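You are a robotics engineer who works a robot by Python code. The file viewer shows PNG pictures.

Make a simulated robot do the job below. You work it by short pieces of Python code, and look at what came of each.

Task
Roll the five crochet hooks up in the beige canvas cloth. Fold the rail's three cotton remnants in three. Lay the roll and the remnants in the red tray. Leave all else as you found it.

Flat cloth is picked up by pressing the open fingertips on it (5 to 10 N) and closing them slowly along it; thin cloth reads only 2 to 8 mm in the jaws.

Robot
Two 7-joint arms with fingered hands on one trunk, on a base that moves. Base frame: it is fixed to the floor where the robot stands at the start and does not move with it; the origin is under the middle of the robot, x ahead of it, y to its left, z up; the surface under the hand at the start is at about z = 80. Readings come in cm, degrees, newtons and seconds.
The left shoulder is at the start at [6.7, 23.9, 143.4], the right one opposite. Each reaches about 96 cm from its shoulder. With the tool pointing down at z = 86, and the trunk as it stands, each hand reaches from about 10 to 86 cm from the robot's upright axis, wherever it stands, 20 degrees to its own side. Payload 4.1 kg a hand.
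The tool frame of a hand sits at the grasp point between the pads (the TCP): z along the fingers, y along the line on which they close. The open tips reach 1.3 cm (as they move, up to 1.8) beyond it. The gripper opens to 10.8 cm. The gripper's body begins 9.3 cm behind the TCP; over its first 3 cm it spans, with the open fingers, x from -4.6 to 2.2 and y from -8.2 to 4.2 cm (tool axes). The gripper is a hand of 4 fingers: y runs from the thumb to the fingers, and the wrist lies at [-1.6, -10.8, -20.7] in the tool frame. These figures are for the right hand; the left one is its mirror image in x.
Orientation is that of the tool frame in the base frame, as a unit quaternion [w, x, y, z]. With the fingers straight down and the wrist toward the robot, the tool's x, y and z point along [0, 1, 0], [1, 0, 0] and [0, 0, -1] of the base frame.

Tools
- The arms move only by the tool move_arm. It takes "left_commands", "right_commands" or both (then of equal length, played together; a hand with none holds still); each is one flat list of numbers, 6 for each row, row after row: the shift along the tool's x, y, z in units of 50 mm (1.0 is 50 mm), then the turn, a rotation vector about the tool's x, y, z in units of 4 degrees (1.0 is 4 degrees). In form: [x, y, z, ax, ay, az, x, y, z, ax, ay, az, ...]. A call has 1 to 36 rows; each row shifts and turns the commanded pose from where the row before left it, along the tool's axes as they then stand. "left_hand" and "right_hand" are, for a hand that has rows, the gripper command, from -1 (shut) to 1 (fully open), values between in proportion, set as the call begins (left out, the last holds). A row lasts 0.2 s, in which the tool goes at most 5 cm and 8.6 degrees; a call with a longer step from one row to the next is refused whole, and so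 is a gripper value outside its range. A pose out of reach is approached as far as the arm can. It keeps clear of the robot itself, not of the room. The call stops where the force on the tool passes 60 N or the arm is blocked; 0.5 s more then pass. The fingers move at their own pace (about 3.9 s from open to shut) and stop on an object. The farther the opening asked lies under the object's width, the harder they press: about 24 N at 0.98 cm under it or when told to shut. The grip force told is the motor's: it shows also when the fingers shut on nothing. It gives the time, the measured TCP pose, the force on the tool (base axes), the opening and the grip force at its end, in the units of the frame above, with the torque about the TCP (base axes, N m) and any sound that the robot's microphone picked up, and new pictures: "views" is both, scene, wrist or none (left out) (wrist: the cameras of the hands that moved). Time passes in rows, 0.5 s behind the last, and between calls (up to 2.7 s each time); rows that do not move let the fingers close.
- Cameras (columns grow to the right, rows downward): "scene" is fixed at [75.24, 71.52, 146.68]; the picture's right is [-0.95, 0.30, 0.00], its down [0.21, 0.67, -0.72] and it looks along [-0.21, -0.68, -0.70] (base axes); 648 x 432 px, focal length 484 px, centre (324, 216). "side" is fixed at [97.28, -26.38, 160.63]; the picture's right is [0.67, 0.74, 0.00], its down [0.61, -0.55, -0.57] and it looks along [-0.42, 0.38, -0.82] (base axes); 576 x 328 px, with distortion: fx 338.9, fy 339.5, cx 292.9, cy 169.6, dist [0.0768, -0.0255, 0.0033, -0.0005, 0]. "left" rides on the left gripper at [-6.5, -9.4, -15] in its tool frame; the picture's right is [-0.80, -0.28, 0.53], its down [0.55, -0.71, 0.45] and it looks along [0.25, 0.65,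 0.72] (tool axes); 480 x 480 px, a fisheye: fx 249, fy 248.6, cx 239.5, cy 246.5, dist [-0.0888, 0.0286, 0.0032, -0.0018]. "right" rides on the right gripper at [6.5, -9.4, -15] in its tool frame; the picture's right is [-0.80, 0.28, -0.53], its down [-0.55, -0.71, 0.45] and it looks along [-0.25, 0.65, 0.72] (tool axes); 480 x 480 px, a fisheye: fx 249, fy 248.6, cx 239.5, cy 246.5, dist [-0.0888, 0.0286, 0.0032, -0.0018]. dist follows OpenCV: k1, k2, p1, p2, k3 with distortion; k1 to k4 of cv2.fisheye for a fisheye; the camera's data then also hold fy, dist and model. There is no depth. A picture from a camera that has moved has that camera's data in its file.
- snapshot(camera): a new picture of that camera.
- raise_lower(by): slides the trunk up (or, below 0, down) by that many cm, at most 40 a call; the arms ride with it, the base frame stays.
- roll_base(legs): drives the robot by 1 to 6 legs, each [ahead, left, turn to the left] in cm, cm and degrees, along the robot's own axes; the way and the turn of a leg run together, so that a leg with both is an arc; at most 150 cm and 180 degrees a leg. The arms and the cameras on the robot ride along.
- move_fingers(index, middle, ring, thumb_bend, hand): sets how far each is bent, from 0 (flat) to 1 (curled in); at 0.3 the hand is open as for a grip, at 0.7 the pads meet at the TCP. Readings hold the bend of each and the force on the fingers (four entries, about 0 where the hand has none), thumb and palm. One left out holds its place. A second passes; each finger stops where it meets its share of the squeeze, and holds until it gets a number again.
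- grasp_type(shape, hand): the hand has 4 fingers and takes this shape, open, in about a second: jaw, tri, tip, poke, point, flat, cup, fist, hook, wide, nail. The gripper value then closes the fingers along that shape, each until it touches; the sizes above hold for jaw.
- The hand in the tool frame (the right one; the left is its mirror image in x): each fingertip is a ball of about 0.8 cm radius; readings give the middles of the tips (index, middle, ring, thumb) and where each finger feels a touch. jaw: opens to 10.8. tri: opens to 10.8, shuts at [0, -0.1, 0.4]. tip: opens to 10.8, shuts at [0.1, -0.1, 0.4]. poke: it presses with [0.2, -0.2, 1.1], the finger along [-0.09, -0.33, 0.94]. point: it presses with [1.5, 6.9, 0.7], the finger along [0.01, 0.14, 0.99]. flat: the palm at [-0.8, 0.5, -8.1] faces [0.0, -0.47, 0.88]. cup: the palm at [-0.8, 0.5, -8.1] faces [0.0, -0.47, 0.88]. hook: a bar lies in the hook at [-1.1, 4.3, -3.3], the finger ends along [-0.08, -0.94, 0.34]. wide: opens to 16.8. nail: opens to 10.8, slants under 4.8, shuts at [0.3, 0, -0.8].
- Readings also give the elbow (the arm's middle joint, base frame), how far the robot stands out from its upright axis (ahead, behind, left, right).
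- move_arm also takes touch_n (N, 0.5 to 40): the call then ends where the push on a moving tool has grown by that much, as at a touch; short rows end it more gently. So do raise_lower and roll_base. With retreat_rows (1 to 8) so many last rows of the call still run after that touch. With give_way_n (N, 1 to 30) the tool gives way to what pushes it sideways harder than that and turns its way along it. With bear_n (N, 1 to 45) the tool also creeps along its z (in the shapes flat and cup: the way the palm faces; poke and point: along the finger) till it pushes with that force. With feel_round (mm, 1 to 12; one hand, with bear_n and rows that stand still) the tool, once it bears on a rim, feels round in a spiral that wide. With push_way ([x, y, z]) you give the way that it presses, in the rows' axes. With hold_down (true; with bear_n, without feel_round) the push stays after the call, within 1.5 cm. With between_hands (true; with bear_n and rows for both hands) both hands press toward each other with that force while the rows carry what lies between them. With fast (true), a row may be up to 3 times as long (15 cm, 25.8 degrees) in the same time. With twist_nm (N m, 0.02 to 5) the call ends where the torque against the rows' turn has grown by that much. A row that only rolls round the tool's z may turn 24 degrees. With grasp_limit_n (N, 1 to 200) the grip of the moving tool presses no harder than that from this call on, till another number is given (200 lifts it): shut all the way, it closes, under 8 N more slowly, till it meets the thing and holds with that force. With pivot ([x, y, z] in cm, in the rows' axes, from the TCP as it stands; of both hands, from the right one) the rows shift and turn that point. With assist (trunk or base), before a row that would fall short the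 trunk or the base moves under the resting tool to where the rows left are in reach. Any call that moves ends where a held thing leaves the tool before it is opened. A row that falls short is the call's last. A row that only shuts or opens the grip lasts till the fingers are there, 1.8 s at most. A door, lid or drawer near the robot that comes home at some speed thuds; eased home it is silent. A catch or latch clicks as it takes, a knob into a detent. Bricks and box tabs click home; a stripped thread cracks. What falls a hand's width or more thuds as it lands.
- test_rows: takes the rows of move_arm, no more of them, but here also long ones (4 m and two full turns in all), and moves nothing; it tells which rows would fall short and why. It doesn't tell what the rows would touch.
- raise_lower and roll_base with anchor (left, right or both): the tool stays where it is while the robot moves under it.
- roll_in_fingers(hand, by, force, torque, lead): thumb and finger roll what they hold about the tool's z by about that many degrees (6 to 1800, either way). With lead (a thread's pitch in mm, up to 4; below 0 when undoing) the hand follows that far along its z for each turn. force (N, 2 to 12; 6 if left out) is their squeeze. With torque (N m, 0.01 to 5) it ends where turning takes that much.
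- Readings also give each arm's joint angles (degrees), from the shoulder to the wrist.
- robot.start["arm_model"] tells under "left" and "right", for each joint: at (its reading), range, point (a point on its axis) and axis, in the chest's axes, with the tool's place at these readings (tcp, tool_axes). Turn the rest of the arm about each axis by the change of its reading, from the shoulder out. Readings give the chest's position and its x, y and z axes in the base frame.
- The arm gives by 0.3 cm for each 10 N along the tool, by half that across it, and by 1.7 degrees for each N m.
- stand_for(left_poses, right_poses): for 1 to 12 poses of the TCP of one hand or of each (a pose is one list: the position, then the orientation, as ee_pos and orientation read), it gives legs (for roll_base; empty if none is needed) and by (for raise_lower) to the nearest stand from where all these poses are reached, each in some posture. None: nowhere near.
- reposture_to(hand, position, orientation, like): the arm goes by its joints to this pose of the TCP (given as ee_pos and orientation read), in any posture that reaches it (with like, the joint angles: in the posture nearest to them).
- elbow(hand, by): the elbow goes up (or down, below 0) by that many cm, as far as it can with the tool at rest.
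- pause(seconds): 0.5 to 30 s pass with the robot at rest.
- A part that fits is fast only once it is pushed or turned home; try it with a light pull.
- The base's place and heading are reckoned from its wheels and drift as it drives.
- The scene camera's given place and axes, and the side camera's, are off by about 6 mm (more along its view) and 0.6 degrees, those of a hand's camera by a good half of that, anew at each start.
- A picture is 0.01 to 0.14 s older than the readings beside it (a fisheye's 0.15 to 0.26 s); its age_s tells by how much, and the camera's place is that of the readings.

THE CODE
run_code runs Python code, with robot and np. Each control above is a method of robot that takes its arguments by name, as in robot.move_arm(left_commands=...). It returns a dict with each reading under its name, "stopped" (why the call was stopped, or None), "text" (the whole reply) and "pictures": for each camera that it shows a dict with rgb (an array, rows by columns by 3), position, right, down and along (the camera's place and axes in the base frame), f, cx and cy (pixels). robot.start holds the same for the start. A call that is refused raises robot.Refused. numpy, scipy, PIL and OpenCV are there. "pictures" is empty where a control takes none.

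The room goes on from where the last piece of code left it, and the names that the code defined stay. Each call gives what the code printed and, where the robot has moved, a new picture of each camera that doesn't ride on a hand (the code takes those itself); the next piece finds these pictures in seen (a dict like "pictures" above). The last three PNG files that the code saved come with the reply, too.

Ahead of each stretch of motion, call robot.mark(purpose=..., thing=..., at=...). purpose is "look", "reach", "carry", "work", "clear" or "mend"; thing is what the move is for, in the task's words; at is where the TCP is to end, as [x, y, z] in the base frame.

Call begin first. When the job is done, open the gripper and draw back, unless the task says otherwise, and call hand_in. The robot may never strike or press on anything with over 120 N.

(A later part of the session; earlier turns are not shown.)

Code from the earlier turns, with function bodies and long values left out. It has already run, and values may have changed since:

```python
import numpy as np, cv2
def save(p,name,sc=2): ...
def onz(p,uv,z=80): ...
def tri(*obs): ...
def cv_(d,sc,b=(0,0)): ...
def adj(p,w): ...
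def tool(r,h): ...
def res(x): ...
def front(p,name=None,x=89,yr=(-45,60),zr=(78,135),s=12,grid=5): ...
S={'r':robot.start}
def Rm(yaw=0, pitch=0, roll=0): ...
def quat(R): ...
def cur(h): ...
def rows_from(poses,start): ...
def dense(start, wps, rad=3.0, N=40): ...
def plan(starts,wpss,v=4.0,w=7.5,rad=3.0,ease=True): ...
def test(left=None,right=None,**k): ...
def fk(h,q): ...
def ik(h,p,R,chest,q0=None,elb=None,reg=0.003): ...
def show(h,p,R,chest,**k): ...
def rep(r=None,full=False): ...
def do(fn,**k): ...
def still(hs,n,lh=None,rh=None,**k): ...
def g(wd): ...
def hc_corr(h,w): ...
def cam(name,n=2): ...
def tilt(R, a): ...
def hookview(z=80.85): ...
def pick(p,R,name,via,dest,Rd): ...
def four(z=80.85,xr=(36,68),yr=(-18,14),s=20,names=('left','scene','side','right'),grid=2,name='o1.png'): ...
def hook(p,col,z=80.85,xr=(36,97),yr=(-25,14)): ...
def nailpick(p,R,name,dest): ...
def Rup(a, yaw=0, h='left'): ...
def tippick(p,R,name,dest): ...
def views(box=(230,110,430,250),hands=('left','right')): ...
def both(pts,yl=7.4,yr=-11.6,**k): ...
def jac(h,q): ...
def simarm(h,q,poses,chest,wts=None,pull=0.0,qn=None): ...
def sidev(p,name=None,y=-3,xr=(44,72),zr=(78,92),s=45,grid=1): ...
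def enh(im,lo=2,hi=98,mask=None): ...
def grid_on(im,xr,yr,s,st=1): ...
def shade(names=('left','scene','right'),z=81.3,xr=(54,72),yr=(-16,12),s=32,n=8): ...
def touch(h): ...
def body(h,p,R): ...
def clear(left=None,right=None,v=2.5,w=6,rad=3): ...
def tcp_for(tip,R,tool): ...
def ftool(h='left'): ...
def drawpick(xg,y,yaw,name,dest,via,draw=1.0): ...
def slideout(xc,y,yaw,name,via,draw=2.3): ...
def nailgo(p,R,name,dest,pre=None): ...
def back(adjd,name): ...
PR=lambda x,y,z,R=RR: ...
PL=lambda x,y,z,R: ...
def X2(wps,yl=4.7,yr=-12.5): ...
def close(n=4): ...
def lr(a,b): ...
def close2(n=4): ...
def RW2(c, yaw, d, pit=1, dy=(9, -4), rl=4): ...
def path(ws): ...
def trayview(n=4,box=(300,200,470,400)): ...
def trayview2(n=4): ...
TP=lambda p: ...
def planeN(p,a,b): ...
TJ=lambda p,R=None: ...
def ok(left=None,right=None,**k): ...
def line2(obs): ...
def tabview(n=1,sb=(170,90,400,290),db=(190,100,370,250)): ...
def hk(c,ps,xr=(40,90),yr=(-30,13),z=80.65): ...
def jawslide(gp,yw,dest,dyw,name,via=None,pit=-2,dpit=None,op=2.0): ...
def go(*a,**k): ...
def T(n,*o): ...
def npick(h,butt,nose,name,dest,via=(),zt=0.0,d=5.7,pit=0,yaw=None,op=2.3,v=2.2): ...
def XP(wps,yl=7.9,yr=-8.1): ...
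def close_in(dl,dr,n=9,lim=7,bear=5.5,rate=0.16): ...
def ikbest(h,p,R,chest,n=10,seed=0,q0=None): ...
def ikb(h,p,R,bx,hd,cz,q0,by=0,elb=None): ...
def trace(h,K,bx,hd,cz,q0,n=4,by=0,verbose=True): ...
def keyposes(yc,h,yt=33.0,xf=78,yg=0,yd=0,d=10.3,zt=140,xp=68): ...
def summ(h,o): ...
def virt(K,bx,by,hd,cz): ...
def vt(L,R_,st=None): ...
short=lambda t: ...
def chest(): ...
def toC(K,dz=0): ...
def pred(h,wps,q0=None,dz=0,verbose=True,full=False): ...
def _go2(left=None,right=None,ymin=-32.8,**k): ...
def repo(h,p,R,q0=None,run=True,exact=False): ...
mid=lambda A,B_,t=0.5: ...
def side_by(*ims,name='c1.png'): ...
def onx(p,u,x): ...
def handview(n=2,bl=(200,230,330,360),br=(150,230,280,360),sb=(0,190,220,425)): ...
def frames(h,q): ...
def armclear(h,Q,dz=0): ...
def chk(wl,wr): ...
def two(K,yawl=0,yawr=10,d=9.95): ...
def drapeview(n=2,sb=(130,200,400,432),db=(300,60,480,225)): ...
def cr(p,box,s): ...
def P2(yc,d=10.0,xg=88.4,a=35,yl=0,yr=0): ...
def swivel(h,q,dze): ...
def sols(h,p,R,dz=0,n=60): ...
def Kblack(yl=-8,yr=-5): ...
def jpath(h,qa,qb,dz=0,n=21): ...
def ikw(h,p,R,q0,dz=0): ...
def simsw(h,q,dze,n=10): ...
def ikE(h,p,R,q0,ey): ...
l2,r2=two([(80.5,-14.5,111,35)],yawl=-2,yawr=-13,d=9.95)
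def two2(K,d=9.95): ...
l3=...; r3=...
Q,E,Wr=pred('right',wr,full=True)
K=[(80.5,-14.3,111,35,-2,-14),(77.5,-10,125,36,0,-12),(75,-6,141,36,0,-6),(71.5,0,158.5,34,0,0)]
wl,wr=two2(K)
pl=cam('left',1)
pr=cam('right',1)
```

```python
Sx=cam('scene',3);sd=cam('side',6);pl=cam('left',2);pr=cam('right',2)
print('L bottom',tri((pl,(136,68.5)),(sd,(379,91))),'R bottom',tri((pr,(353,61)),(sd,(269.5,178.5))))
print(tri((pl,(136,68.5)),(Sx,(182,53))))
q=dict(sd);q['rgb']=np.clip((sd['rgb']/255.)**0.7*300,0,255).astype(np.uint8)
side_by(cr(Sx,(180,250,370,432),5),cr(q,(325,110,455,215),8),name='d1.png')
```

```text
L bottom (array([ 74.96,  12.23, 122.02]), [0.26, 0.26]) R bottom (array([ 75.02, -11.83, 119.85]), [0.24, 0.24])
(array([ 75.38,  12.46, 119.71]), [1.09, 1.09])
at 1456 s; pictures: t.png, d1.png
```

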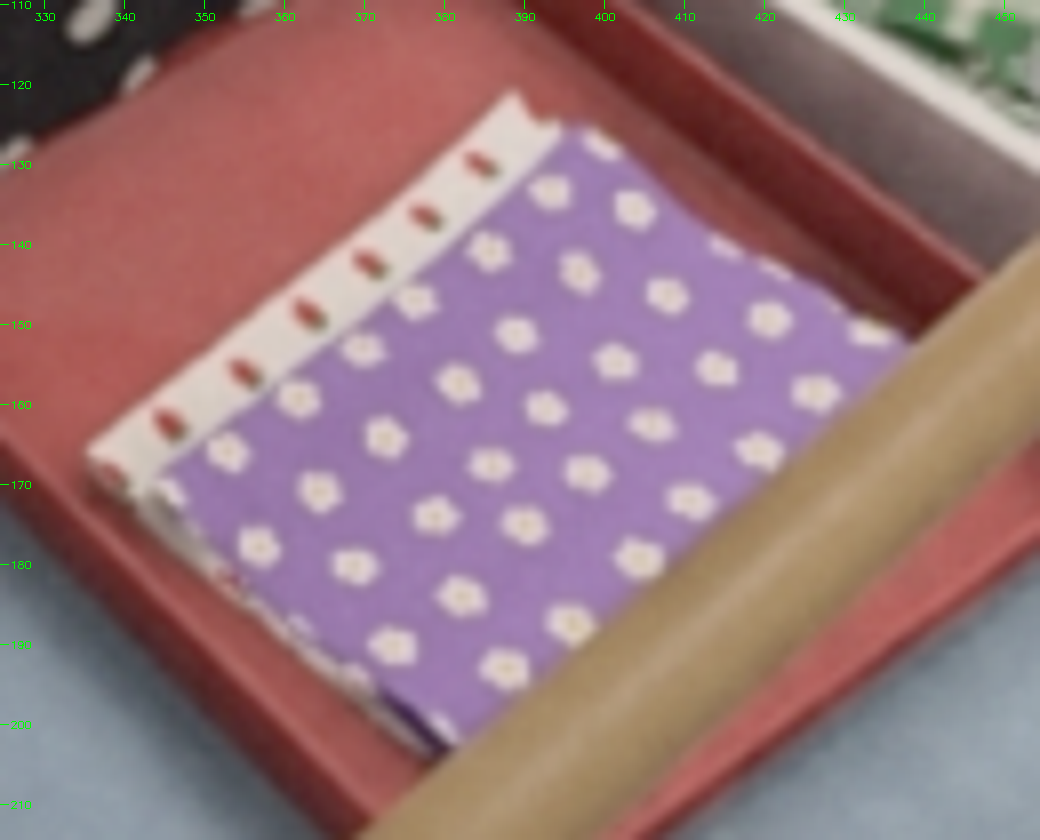

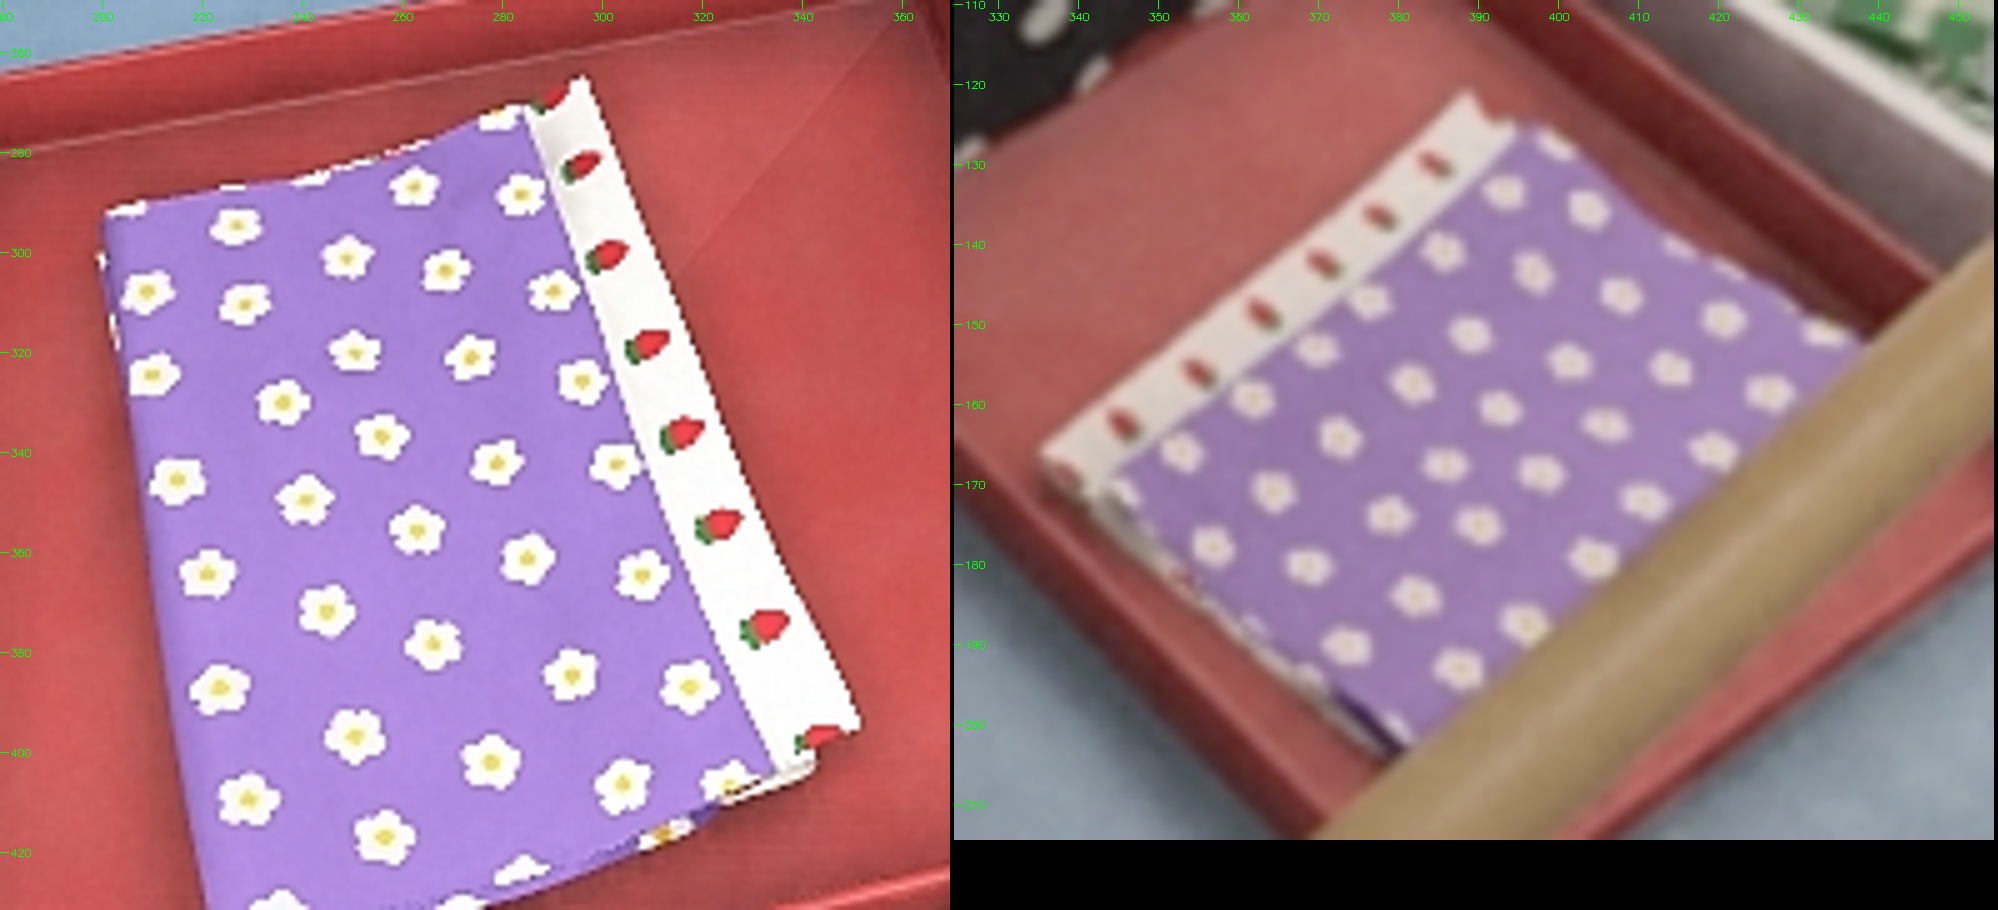

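```python
for a,b in(((283.5,288.5),(352.7,166)),((209,308),(387.5,193)),((317.5,387),(393.5,133.3)),((256,337),(386,167.5)),((227,294.5),(373.5,190.3)),((278,402.3),(408,146.5)),((284.5,271),(344,168.5)),((335,403.5),(395,125.5))):
    print(tri((Sx,a),(sd,b)))
print('far edge',[onz(Sx,u,82.3).round(1) for u in((200.5,292),(209,360),(221,430))])
robot.mark(purpose='work',thing='black dotted cotton remnant, folded in three in the red tray',at=[69,41.7,87])
wl,wr=two2([(77,17,148,24,0,4),(81.5,29,136,14,0,8),(82.5,31.9,125.6,10,0,8)],d=9.9)
chk(wl,wr)
go(left=wl,right=wr,v=2.3,w=4,rad=7,hold=3);rep()
pl=cam('left',1);pr=cam('right',1);Sx=cam('scene',1)
side_by(cr(pl,(85,90,200,205),7),cr(pr,(280,80,395,200),7),cr(Sx,(150,260,230,432),4),name='d1.png')
save(np.hstack([pl['rgb'],pr['rgb']]),'l.png',2)
```

```text
(array([66.7 , 22.92, 81.69]), [0.08, 0.08])
(array([78.96, 23.19, 81.96]), [0.06, 0.06])
(array([66.52, 40.99, 81.83]), [0.02, 0.02])
(array([72.98, 30.04, 81.02]), [0.02, 0.02])
(array([75.83, 21.22, 81.63]), [0.03, 0.03])
(array([72.26, 40.97, 80.85]), [0.01, 0.01])
(array([65.83, 20.01, 82.4 ]), [0.03, 0.03])
(array([64.85, 43.9 , 81.72]), [0.1, 0.1])
far edge [array([79.9, 19.9, 82.3]), array([80.3, 32.5, 82.3]), array([80.3, 42.9, 82.3])]
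left q [  44.   61.  -32.  114.   34.  -62. -131.] qmin [  44.   37.  -44.  114.   21. -103. -131.] qmax [  90.   62.  -30.  126.   37.  -62. -110.] elbow [ 33.1  55.8 119.1] y 37.6 55.8 zmin 119.1 wrist y 9.5 40.2 zmin 132.7
   arm clearance (np.float64(23.6), 'divider', array([ 33.,  55., 116.]))
right q [  61.  -18.  -29.   77.  -25.  -87. -134.] qmin [  61.  -18.  -29.   77.  -26. -115. -164.] qmax [  78.    3.  -10.  121.  -23.  -87. -134.] elbow [ 47.3  -1.7 111.2] y -10.7 -1.5 zmin 111.2 wrist y -7.2 20.5 zmin 132.7
   arm clearance (np.float64(20.7), 'roll', array([ 45.,  -0., 110.]))
every row is in reach
t 1463.8 stopped: None | base [9.9, -1.28, 7.3] chest [10.42, -1.03, 129.02] out [79.0, 29.0, 62.0, 31.0]
  left [ 82.65  41.84 125.66] F [1.3, 0.4, -2.4] w 0.0 gf 12.1 ff [0.1, 0.0, 0.0, 0.0, 0.0, 0.0] elb [32.9, 55.8, 119.2] q [43.6, 61.4, -31.3, 114.4, 34.0, -61.9, -131.2]
  right [ 82.45  21.99 125.58] F [-0.2, -0.7, 1.1] w 0.0 gf 11.9 ff [0.0, 0.1, 0.0, 0.0, 0.0, 0.0] elb [55.9, -10.3, 118.5] q [73.0, 3.0, -55.3, 84.9, 3.9, -94.3, -107.7]
at 1464 s; pictures: scene, side, t.png, d1.png, l.png
```

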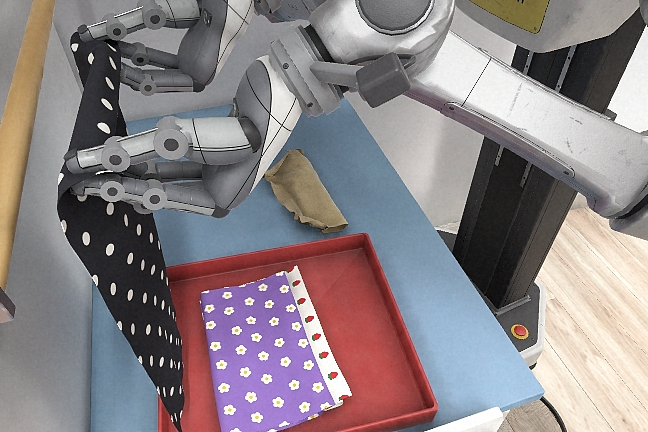

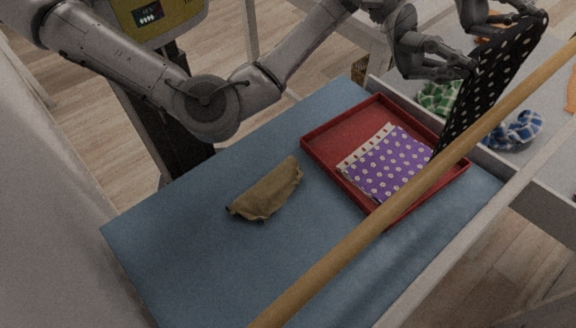

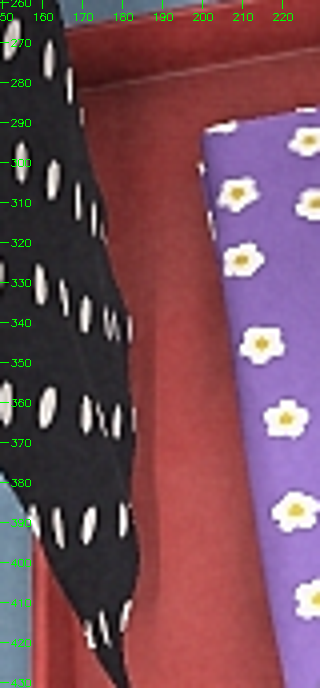

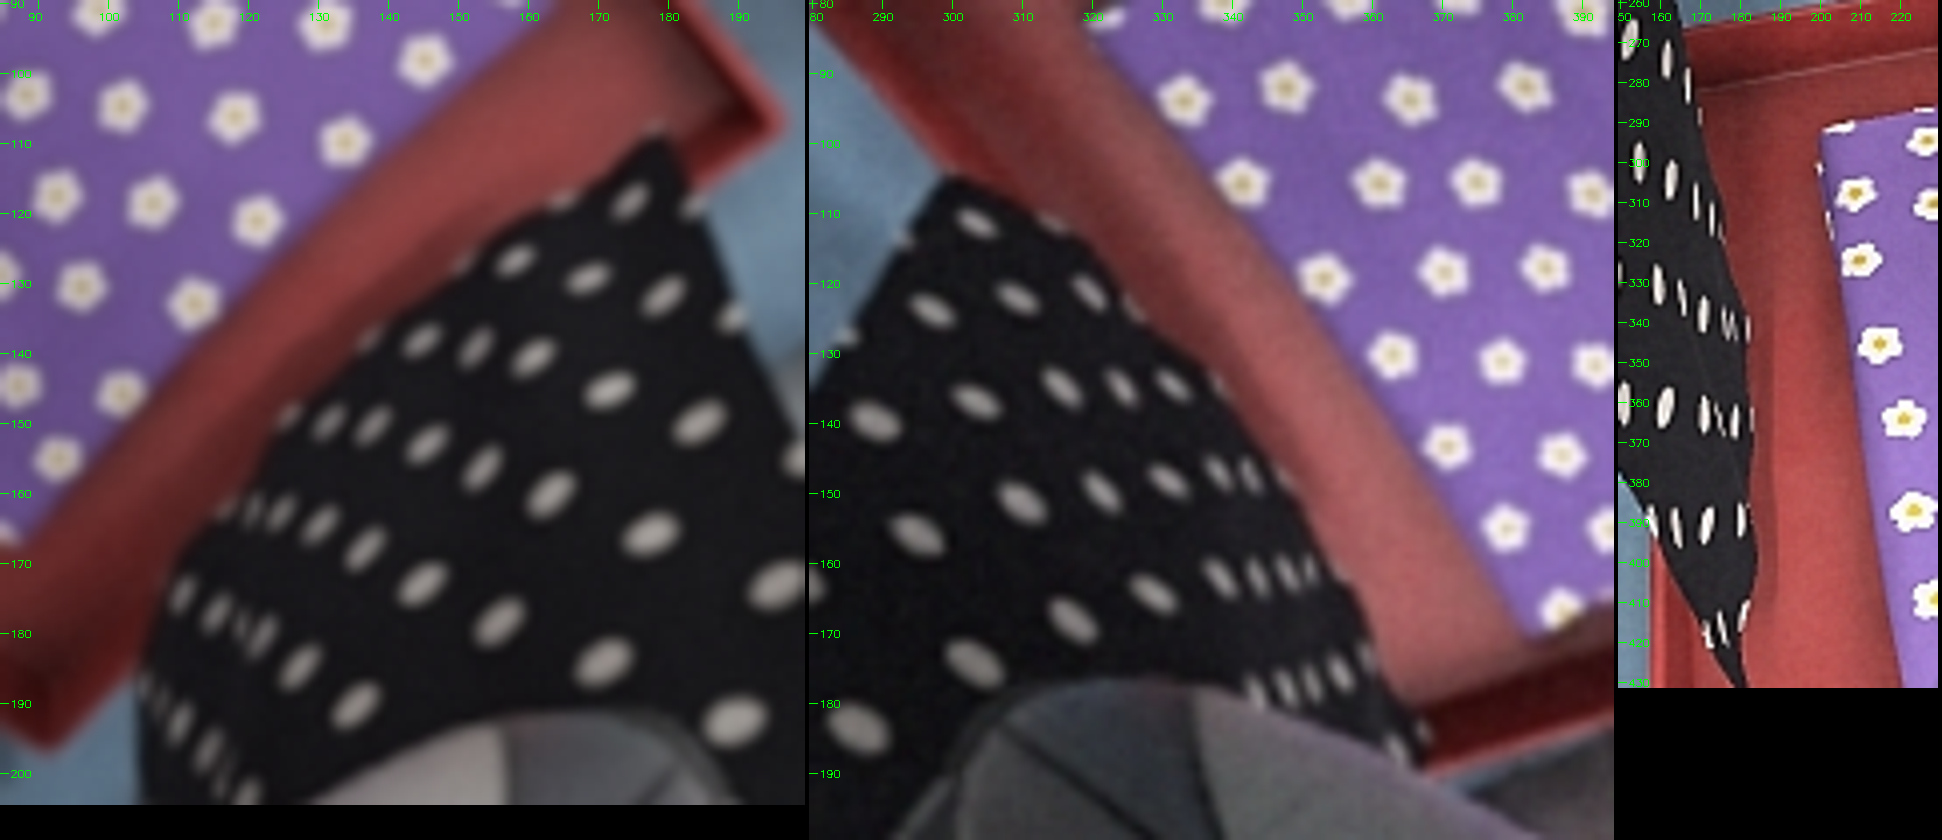

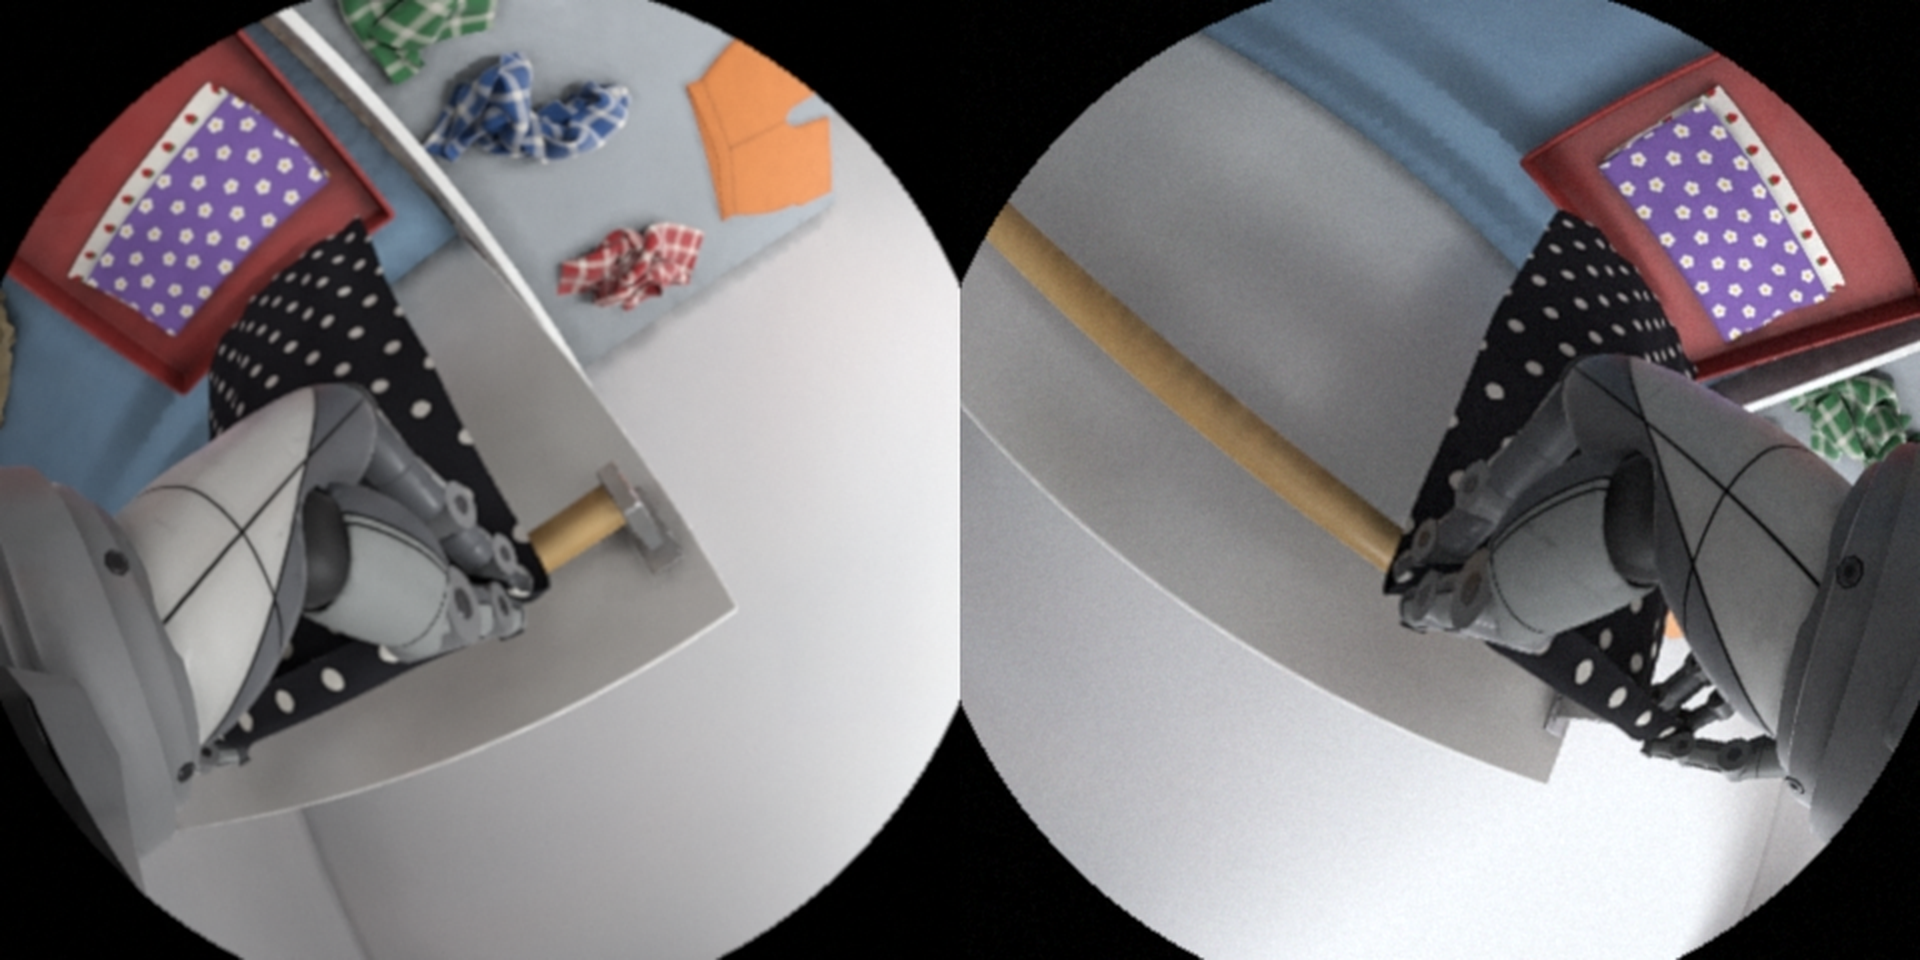

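```python
LL=[(178.5,107.5),(165,117.5),(150.5,127),(137,137.5),(126,148.5),(116,161.5),(104.5,186.5)]
RRp=[(367.5,184),(359.5,173),(355,161.5),(347.5,148.5),(338,134),(325.5,122.5),(314,111),(300,104.5)]
for i,a in enumerate(LL):
    for j,b in enumerate(RRp):
        p,e=tri((pl,a),(pr,b))
        if 80<p[2]<90 and 82<p[0]<88: print(i,j,p,e)
print(tri((pl,(178.5,107.5)),(pr,(367.5,184)),(Sx,(181.5,432))))
print(tri((pl,(174.5,118)),(pr,(363.5,186.5))),tri((pl,(110.5,174)),(pr,(319.5,121))))
print([onz(pl,u,81.8).round(1) for u in((88,168),(100,150.5),(120,128.5),(150,101))])
```

```text
0 0 [85.07 43.76 84.65] [0.07, 0.07]
1 0 [83.37 41.07 88.71] [0.12, 0.12]
1 1 [85.11 40.32 84.38] [0.11, 0.11]
2 1 [83.18 37.84 88.57] [0.45, 0.45]
2 2 [84.21 36.95 84.88] [0.06, 0.06]
3 2 [82.43 34.75 89.1 ] [0.32, 0.32]
3 3 [83.78 33.41 84.86] [0.07, 0.07]
4 3 [82.27 31.62 88.95] [0.16, 0.16]
4 4 [83.82 29.77 84.22] [0.08, 0.08]
5 4 [82.3  28.15 88.88] [0.15, 0.15]
5 5 [84.14 26.1  84.6 ] [0.02, 0.02]
6 6 [83.55 21.96 89.  ] [0.68, 0.68]
6 7 [85.52 19.86 85.72] [0.18, 0.18]
(array([84.74, 43.41, 85.49]), [0.44, 0.18, 0.31])
(array([85.17, 42.06, 87.57]), [0.03, 0.03]) (array([83.95, 24.4 , 87.58]), [0.04, 0.04])
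[array([80.4, 19.5, 81.8]), array([80. , 24.9, 81.8]), array([80.1, 31.7, 81.8]), array([80.4, 40.4, 81.8])]
at 1464 s; pictures: none, as the robot has not moved
```

```python
wl,wr=two([(82.2,31.9,122.1,10),(80.2,31.9,121.2,10),(74.4,31.9,119.8,9)],yawr=9,d=9.85)
go(left=wl,right=wr,v=1.0,w=4,rad=1);rep()
pl=cam('left',2);pr=cam('right',2);Sx=cam('scene',2)
side_by(cr(pl,(150,110,240,200),6),cr(pr,(245,95,335,185),6),cr(Sx,(165,265,275,432),5),name='d1.png')
```

```text
t 1470.1 stopped: None | base [9.9, -1.28, 7.3] chest [10.32, -1.02, 129.01] out [71.0, 29.0, 65.0, 31.0]
  left [ 74.38  41.66 119.79] F [3.8, 3.2, -0.3] w 0.0 gf 11.9 ff [0.0, 0.0, 0.0, 0.0, 0.1, 0.0] elb [25.3, 58.0, 116.6] q [28.2, 66.0, -28.0, 127.8, 26.1, -61.5, -124.2]
  right [ 74.32  22.01 119.83] F [2.2, -2.1, 0.6] w 0.0 gf 12.1 ff [0.0, 0.0, 0.0, 0.0, 0.1, 0.1] elb [53.7, -10.7, 113.2] q [65.2, 1.0, -61.8, 95.8, -2.0, -102.7, -103.5]
at 1471 s; pictures: scene, side, t.png, d1.png
```

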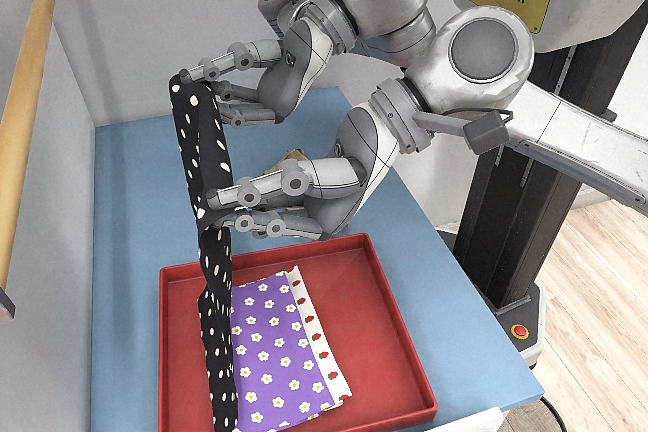

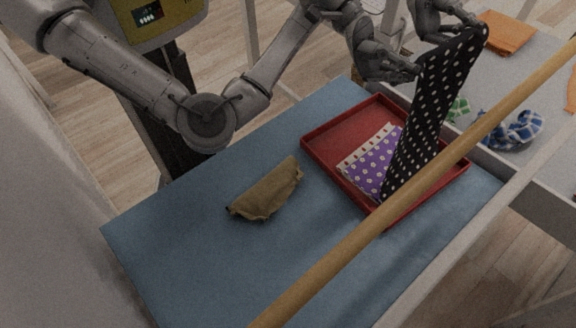

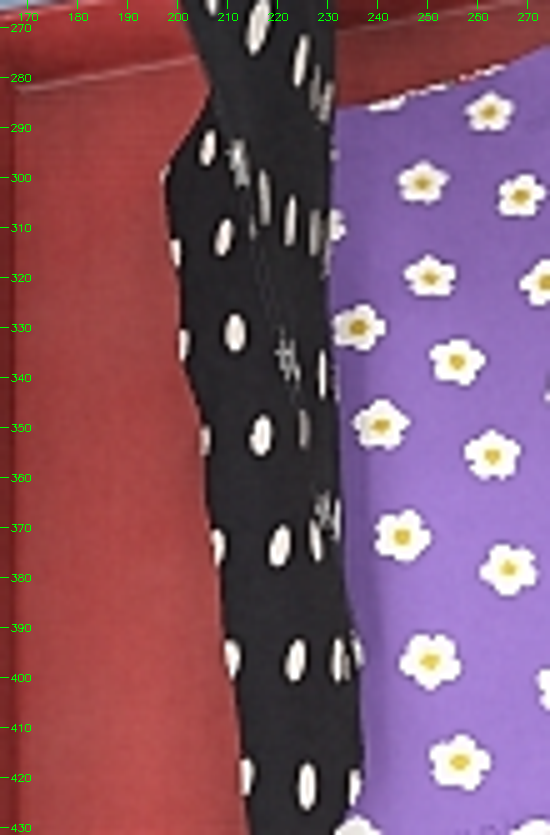

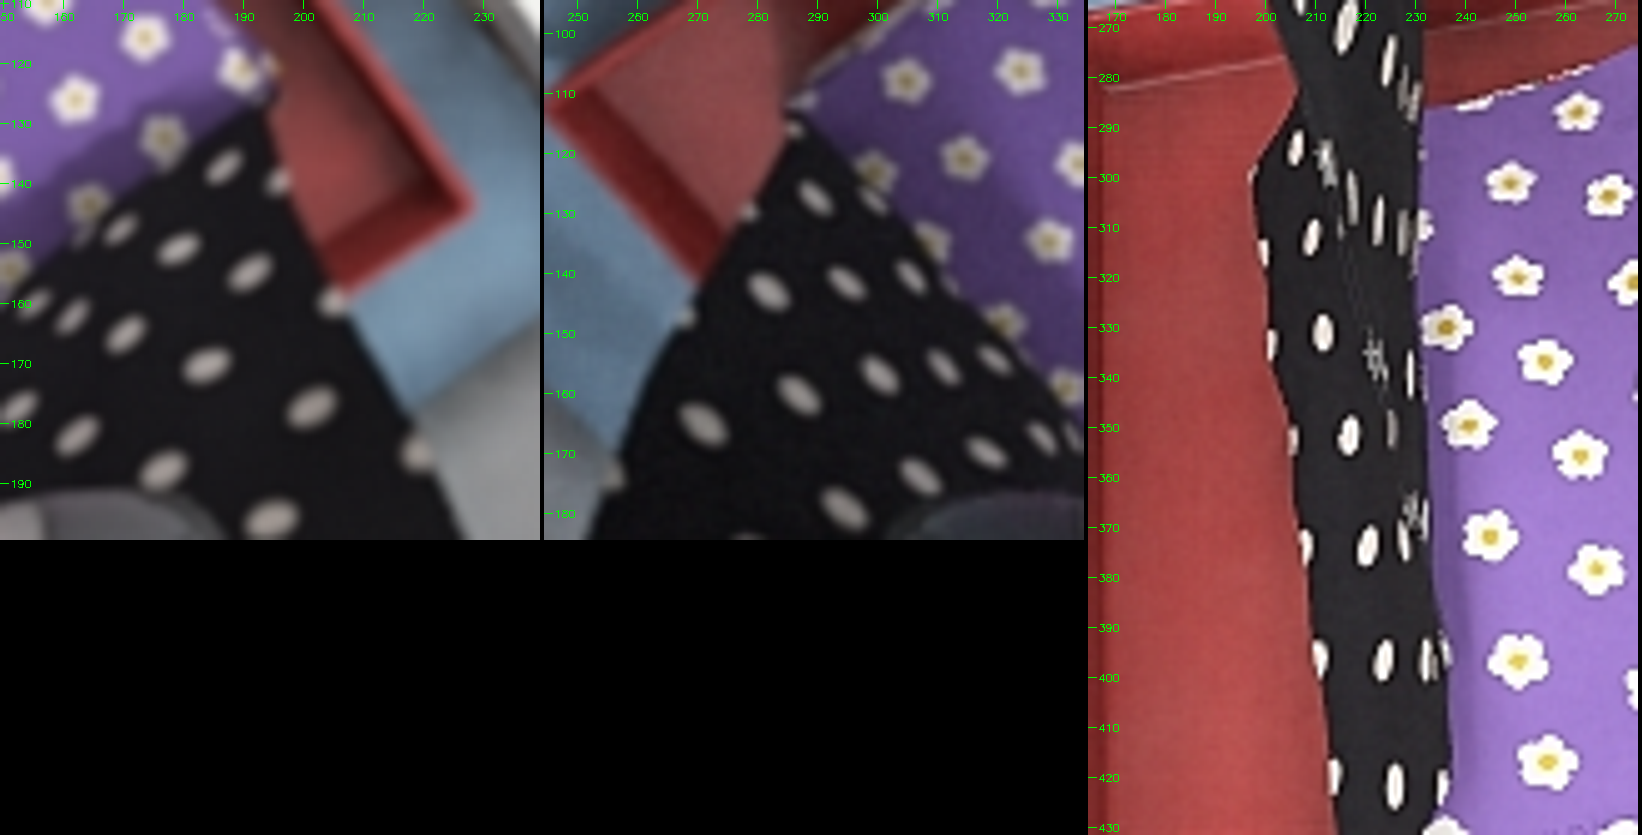

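```python
print([onz(Sx,u,81.2).round(1) for u in[(197,300),(205,352),(214,430)]])
wl,wr=two([(70.1,31.8,115.2,5),(65.2,31.7,109.8,1),(73.0,31.6,102.2,-7)],yawr=11,d=9.85)
chk(wl,wr)
go(left=wl[:2],right=wr[:2],v=1.5,w=4);go(left=wl[2:],right=wr[2:],v=1.5,w=4);rep()
pl,pr,sd,Sx=drapeview(sb=(170,200,400,432))
```

```text
[array([80.7, 20.5, 81.2]), array([80.8, 30.3, 81.2]), array([81.3, 42.2, 81.2])]
left q [  23.   61.  -37.  120.   27.  -61. -128.] qmin [  12.   61.  -37.  120.   21.  -62. -128.] qmax [  27.   69.  -27.  135.   27.  -60. -122.] elbow [ 24.3  56.5 111.7] y 56.5 59.2 zmin 111.7 wrist y 39.8 40.0 zmin 115.5
   arm clearance (np.float64(19.6), 'divider', array([ 37.,  48., 111.]))
right q [  53.    1.  -66.   90.    4.  -94. -102.] qmin [  53.   -1.  -69.   90.   -3. -107. -103.] qmax [  64.    1.  -62.  102.    4.  -94. -100.] elbow [ 50.1 -12.7 106.3] y -12.7 -10.5 zmin 106.2 wrist y 19.4 20.0 zmin 115.5
   arm clearance (np.float64(14.2), 'roll', array([ 48., -12., 104.]))
every row is in reach
t 1479.0 stopped: None | base [9.9, -1.28, 7.3] chest [10.3, -1.04, 129.02] out [70.0, 29.0, 64.0, 31.0]
  left [ 72.96  41.41 102.16] F [3.7, 0.9, -0.7] w 0.0 gf 11.8 ff [0.1, 0.0, 0.1, 0.0, 0.1, 0.0] elb [24.0, 56.2, 111.7] q [22.5, 60.3, -36.6, 120.6, 26.7, -61.3, -128.3]
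  right [ 73.06  21.76 102.11] F [-0.8, -1.3, -0.7] w 0.0 gf 11.6 ff [0.0, 0.1, 0.0, 0.1, 0.1, 0.0] elb [51.0, -13.3, 107.5] q [55.5, 2.0, -68.8, 91.0, 6.3, -94.3, -98.7]
at 1480 s; pictures: scene, side, t.png, c1.png, l.png
```

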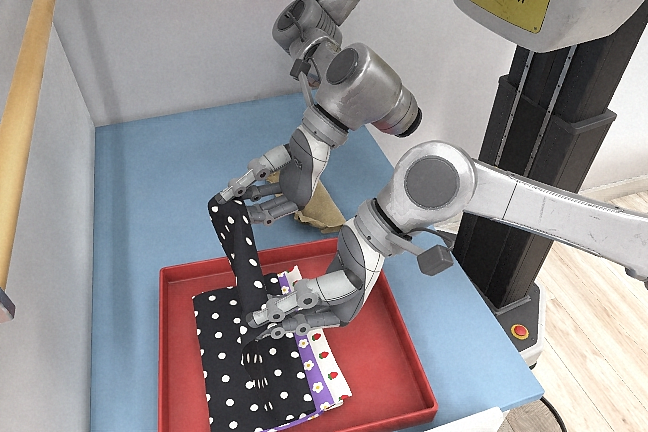

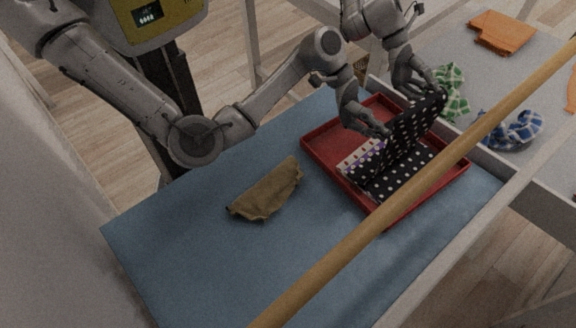

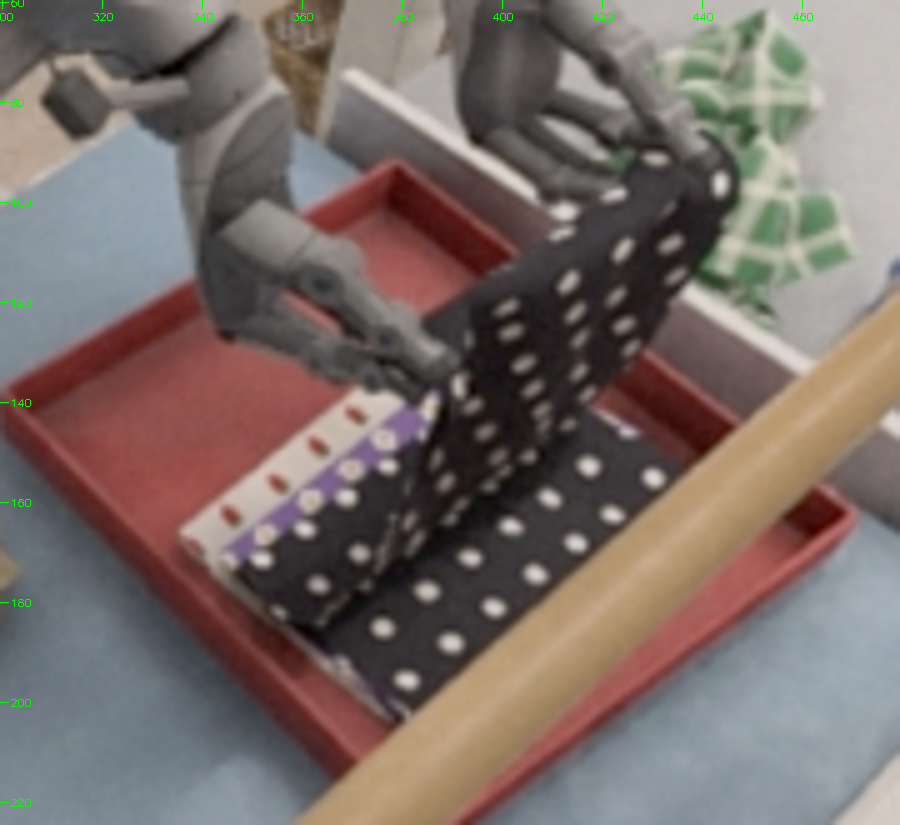

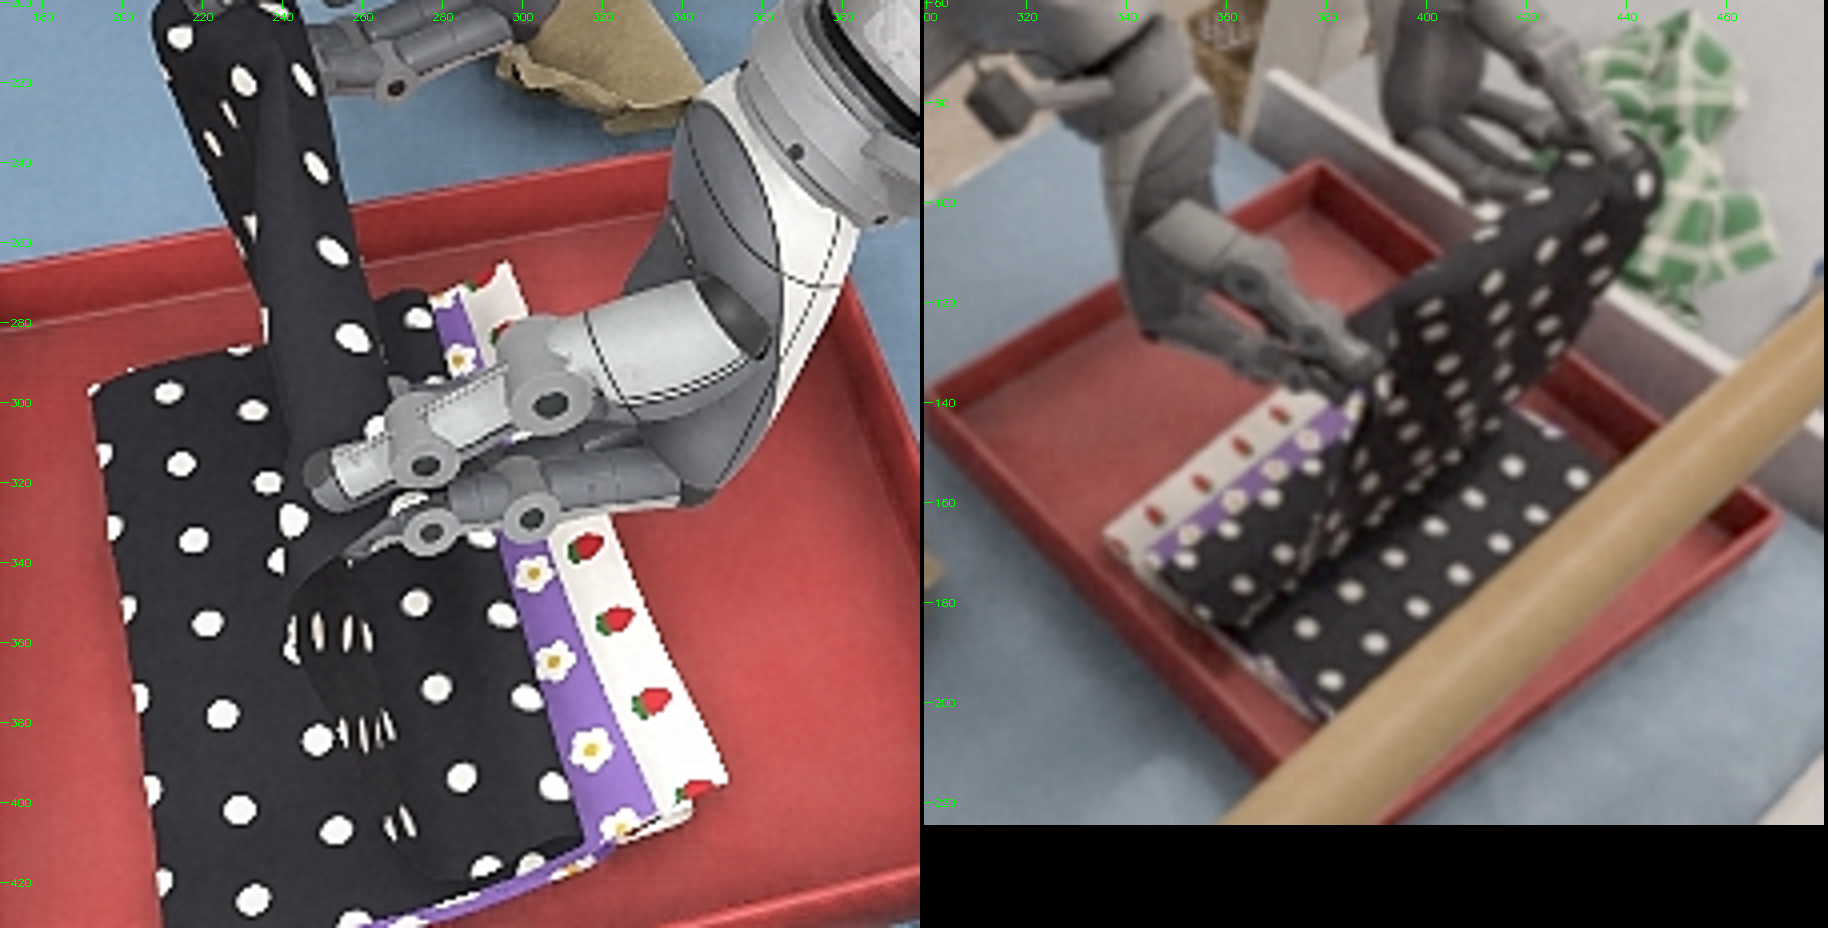

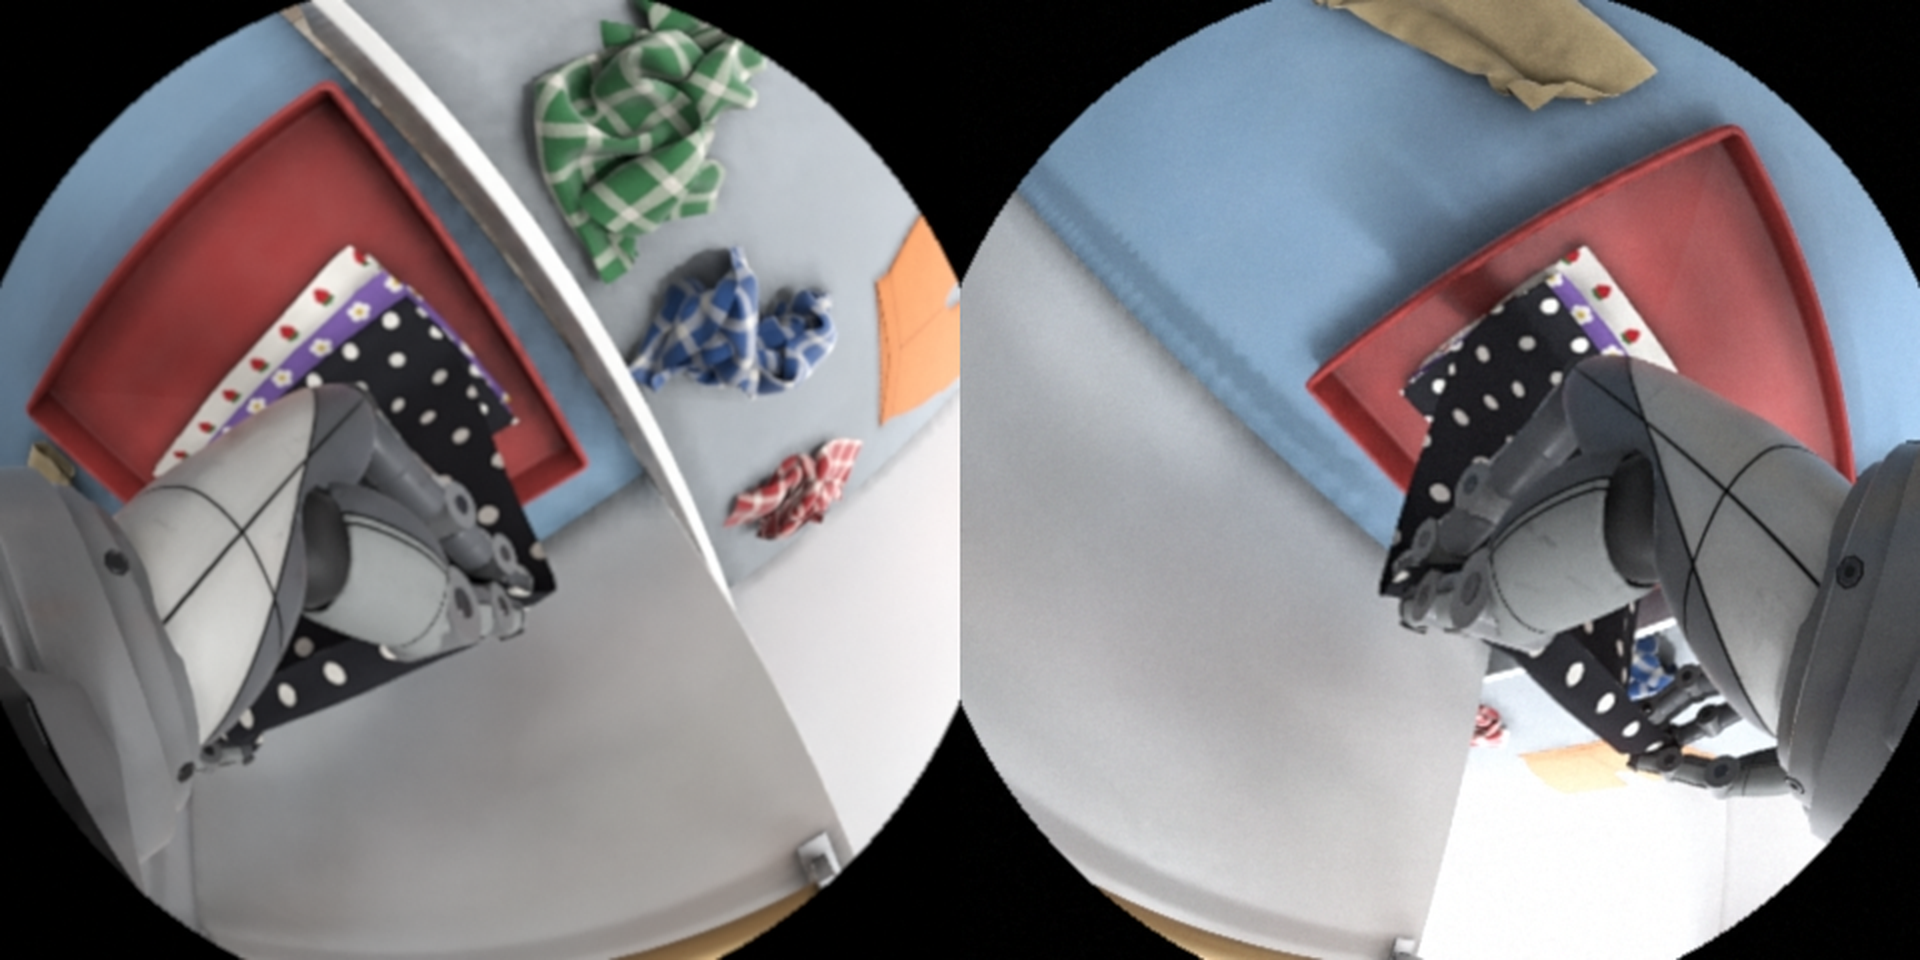

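```python
print('fold1',[onz(Sx,u,82.6).round(1) for u in[(277,274),(299,355),(315.5,408)]],'hem',[onz(Sx,u,81.8).round(1) for u in[(191.5,297),(210.5,430)]])
wl,wr=two([(80.7,31.6,94.5,-15),(74.7,31.7,88.6,-27),(71.5,31.7,86.9,-36)],yawr=7,d=9.9)
chk(wl,wr)
go(left=wl[:1],right=wr[:1],v=1.5,w=4);go(left=wl[1:],right=wr[1:],v=1.3,w=4,rad=1.5);rep()
pl,pr,sd,Sx=drapeview(sb=(170,200,400,432))
```

```text
fold1 [array([67.2, 20.4, 82.6]), array([67.7, 35.9, 82.6]), array([67.8, 44.1, 82.6])] hem [array([81.4, 20.1, 81.8]), array([81.6, 42.3, 81.8])]
left q [  32.   55.  -48.  104.   49.  -72. -138.] qmin [  24.   52.  -48.  100.   27.  -72. -138.] qmax [  33.   59.  -37.  119.   49.  -60. -129.] elbow [ 29.9  53.8 110.8] y 52.6 56.1 zmin 109.9 wrist y 39.8 40.0 zmin 107.8
   arm clearance (np.float64(16.1), 'divider', array([ 40.,  49., 108.]))
right q [  53.   -5.  -63.   71.   28.  -89. -105.] qmin [  53.   -5.  -68.   69.    7.  -93. -105.] qmax [ 58.   2. -63.  89.  28. -82. -99.] elbow [ 48.3  -9.5 106. ] y -13.0 -9.5 zmin 106.0 wrist y 19.9 22.1 zmin 107.8
   arm clearance (np.float64(14.5), 'roll', array([ 46.,  -9., 104.]))
every row is in reach
t 1488.0 stopped: None | base [9.9, -1.28, 7.3] chest [10.38, -1.04, 129.02] out [69.0, 29.0, 60.0, 31.0]
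  left [71.52 41.56 86.88] F [-0.8, 0.3, 0.8] w 0.0 gf 12.1 ff [0.0, 0.0, 0.0, 0.0, 0.0, 0.1] elb [29.7, 53.7, 111.2] q [32.0, 55.0, -48.1, 104.7, 48.5, -72.4, -138.0]
  right [71.53 21.84 86.89] F [0.6, -0.9, 1.9] w 0.0 gf 12.0 ff [0.1, 0.1, 0.0, 0.0, 0.0, 0.0] elb [51.1, -10.8, 108.9] q [58.8, -1.1, -71.5, 73.1, 37.4, -86.2, -97.2]
at 1489 s; pictures: scene, side, t.png, c1.png, l.png
```

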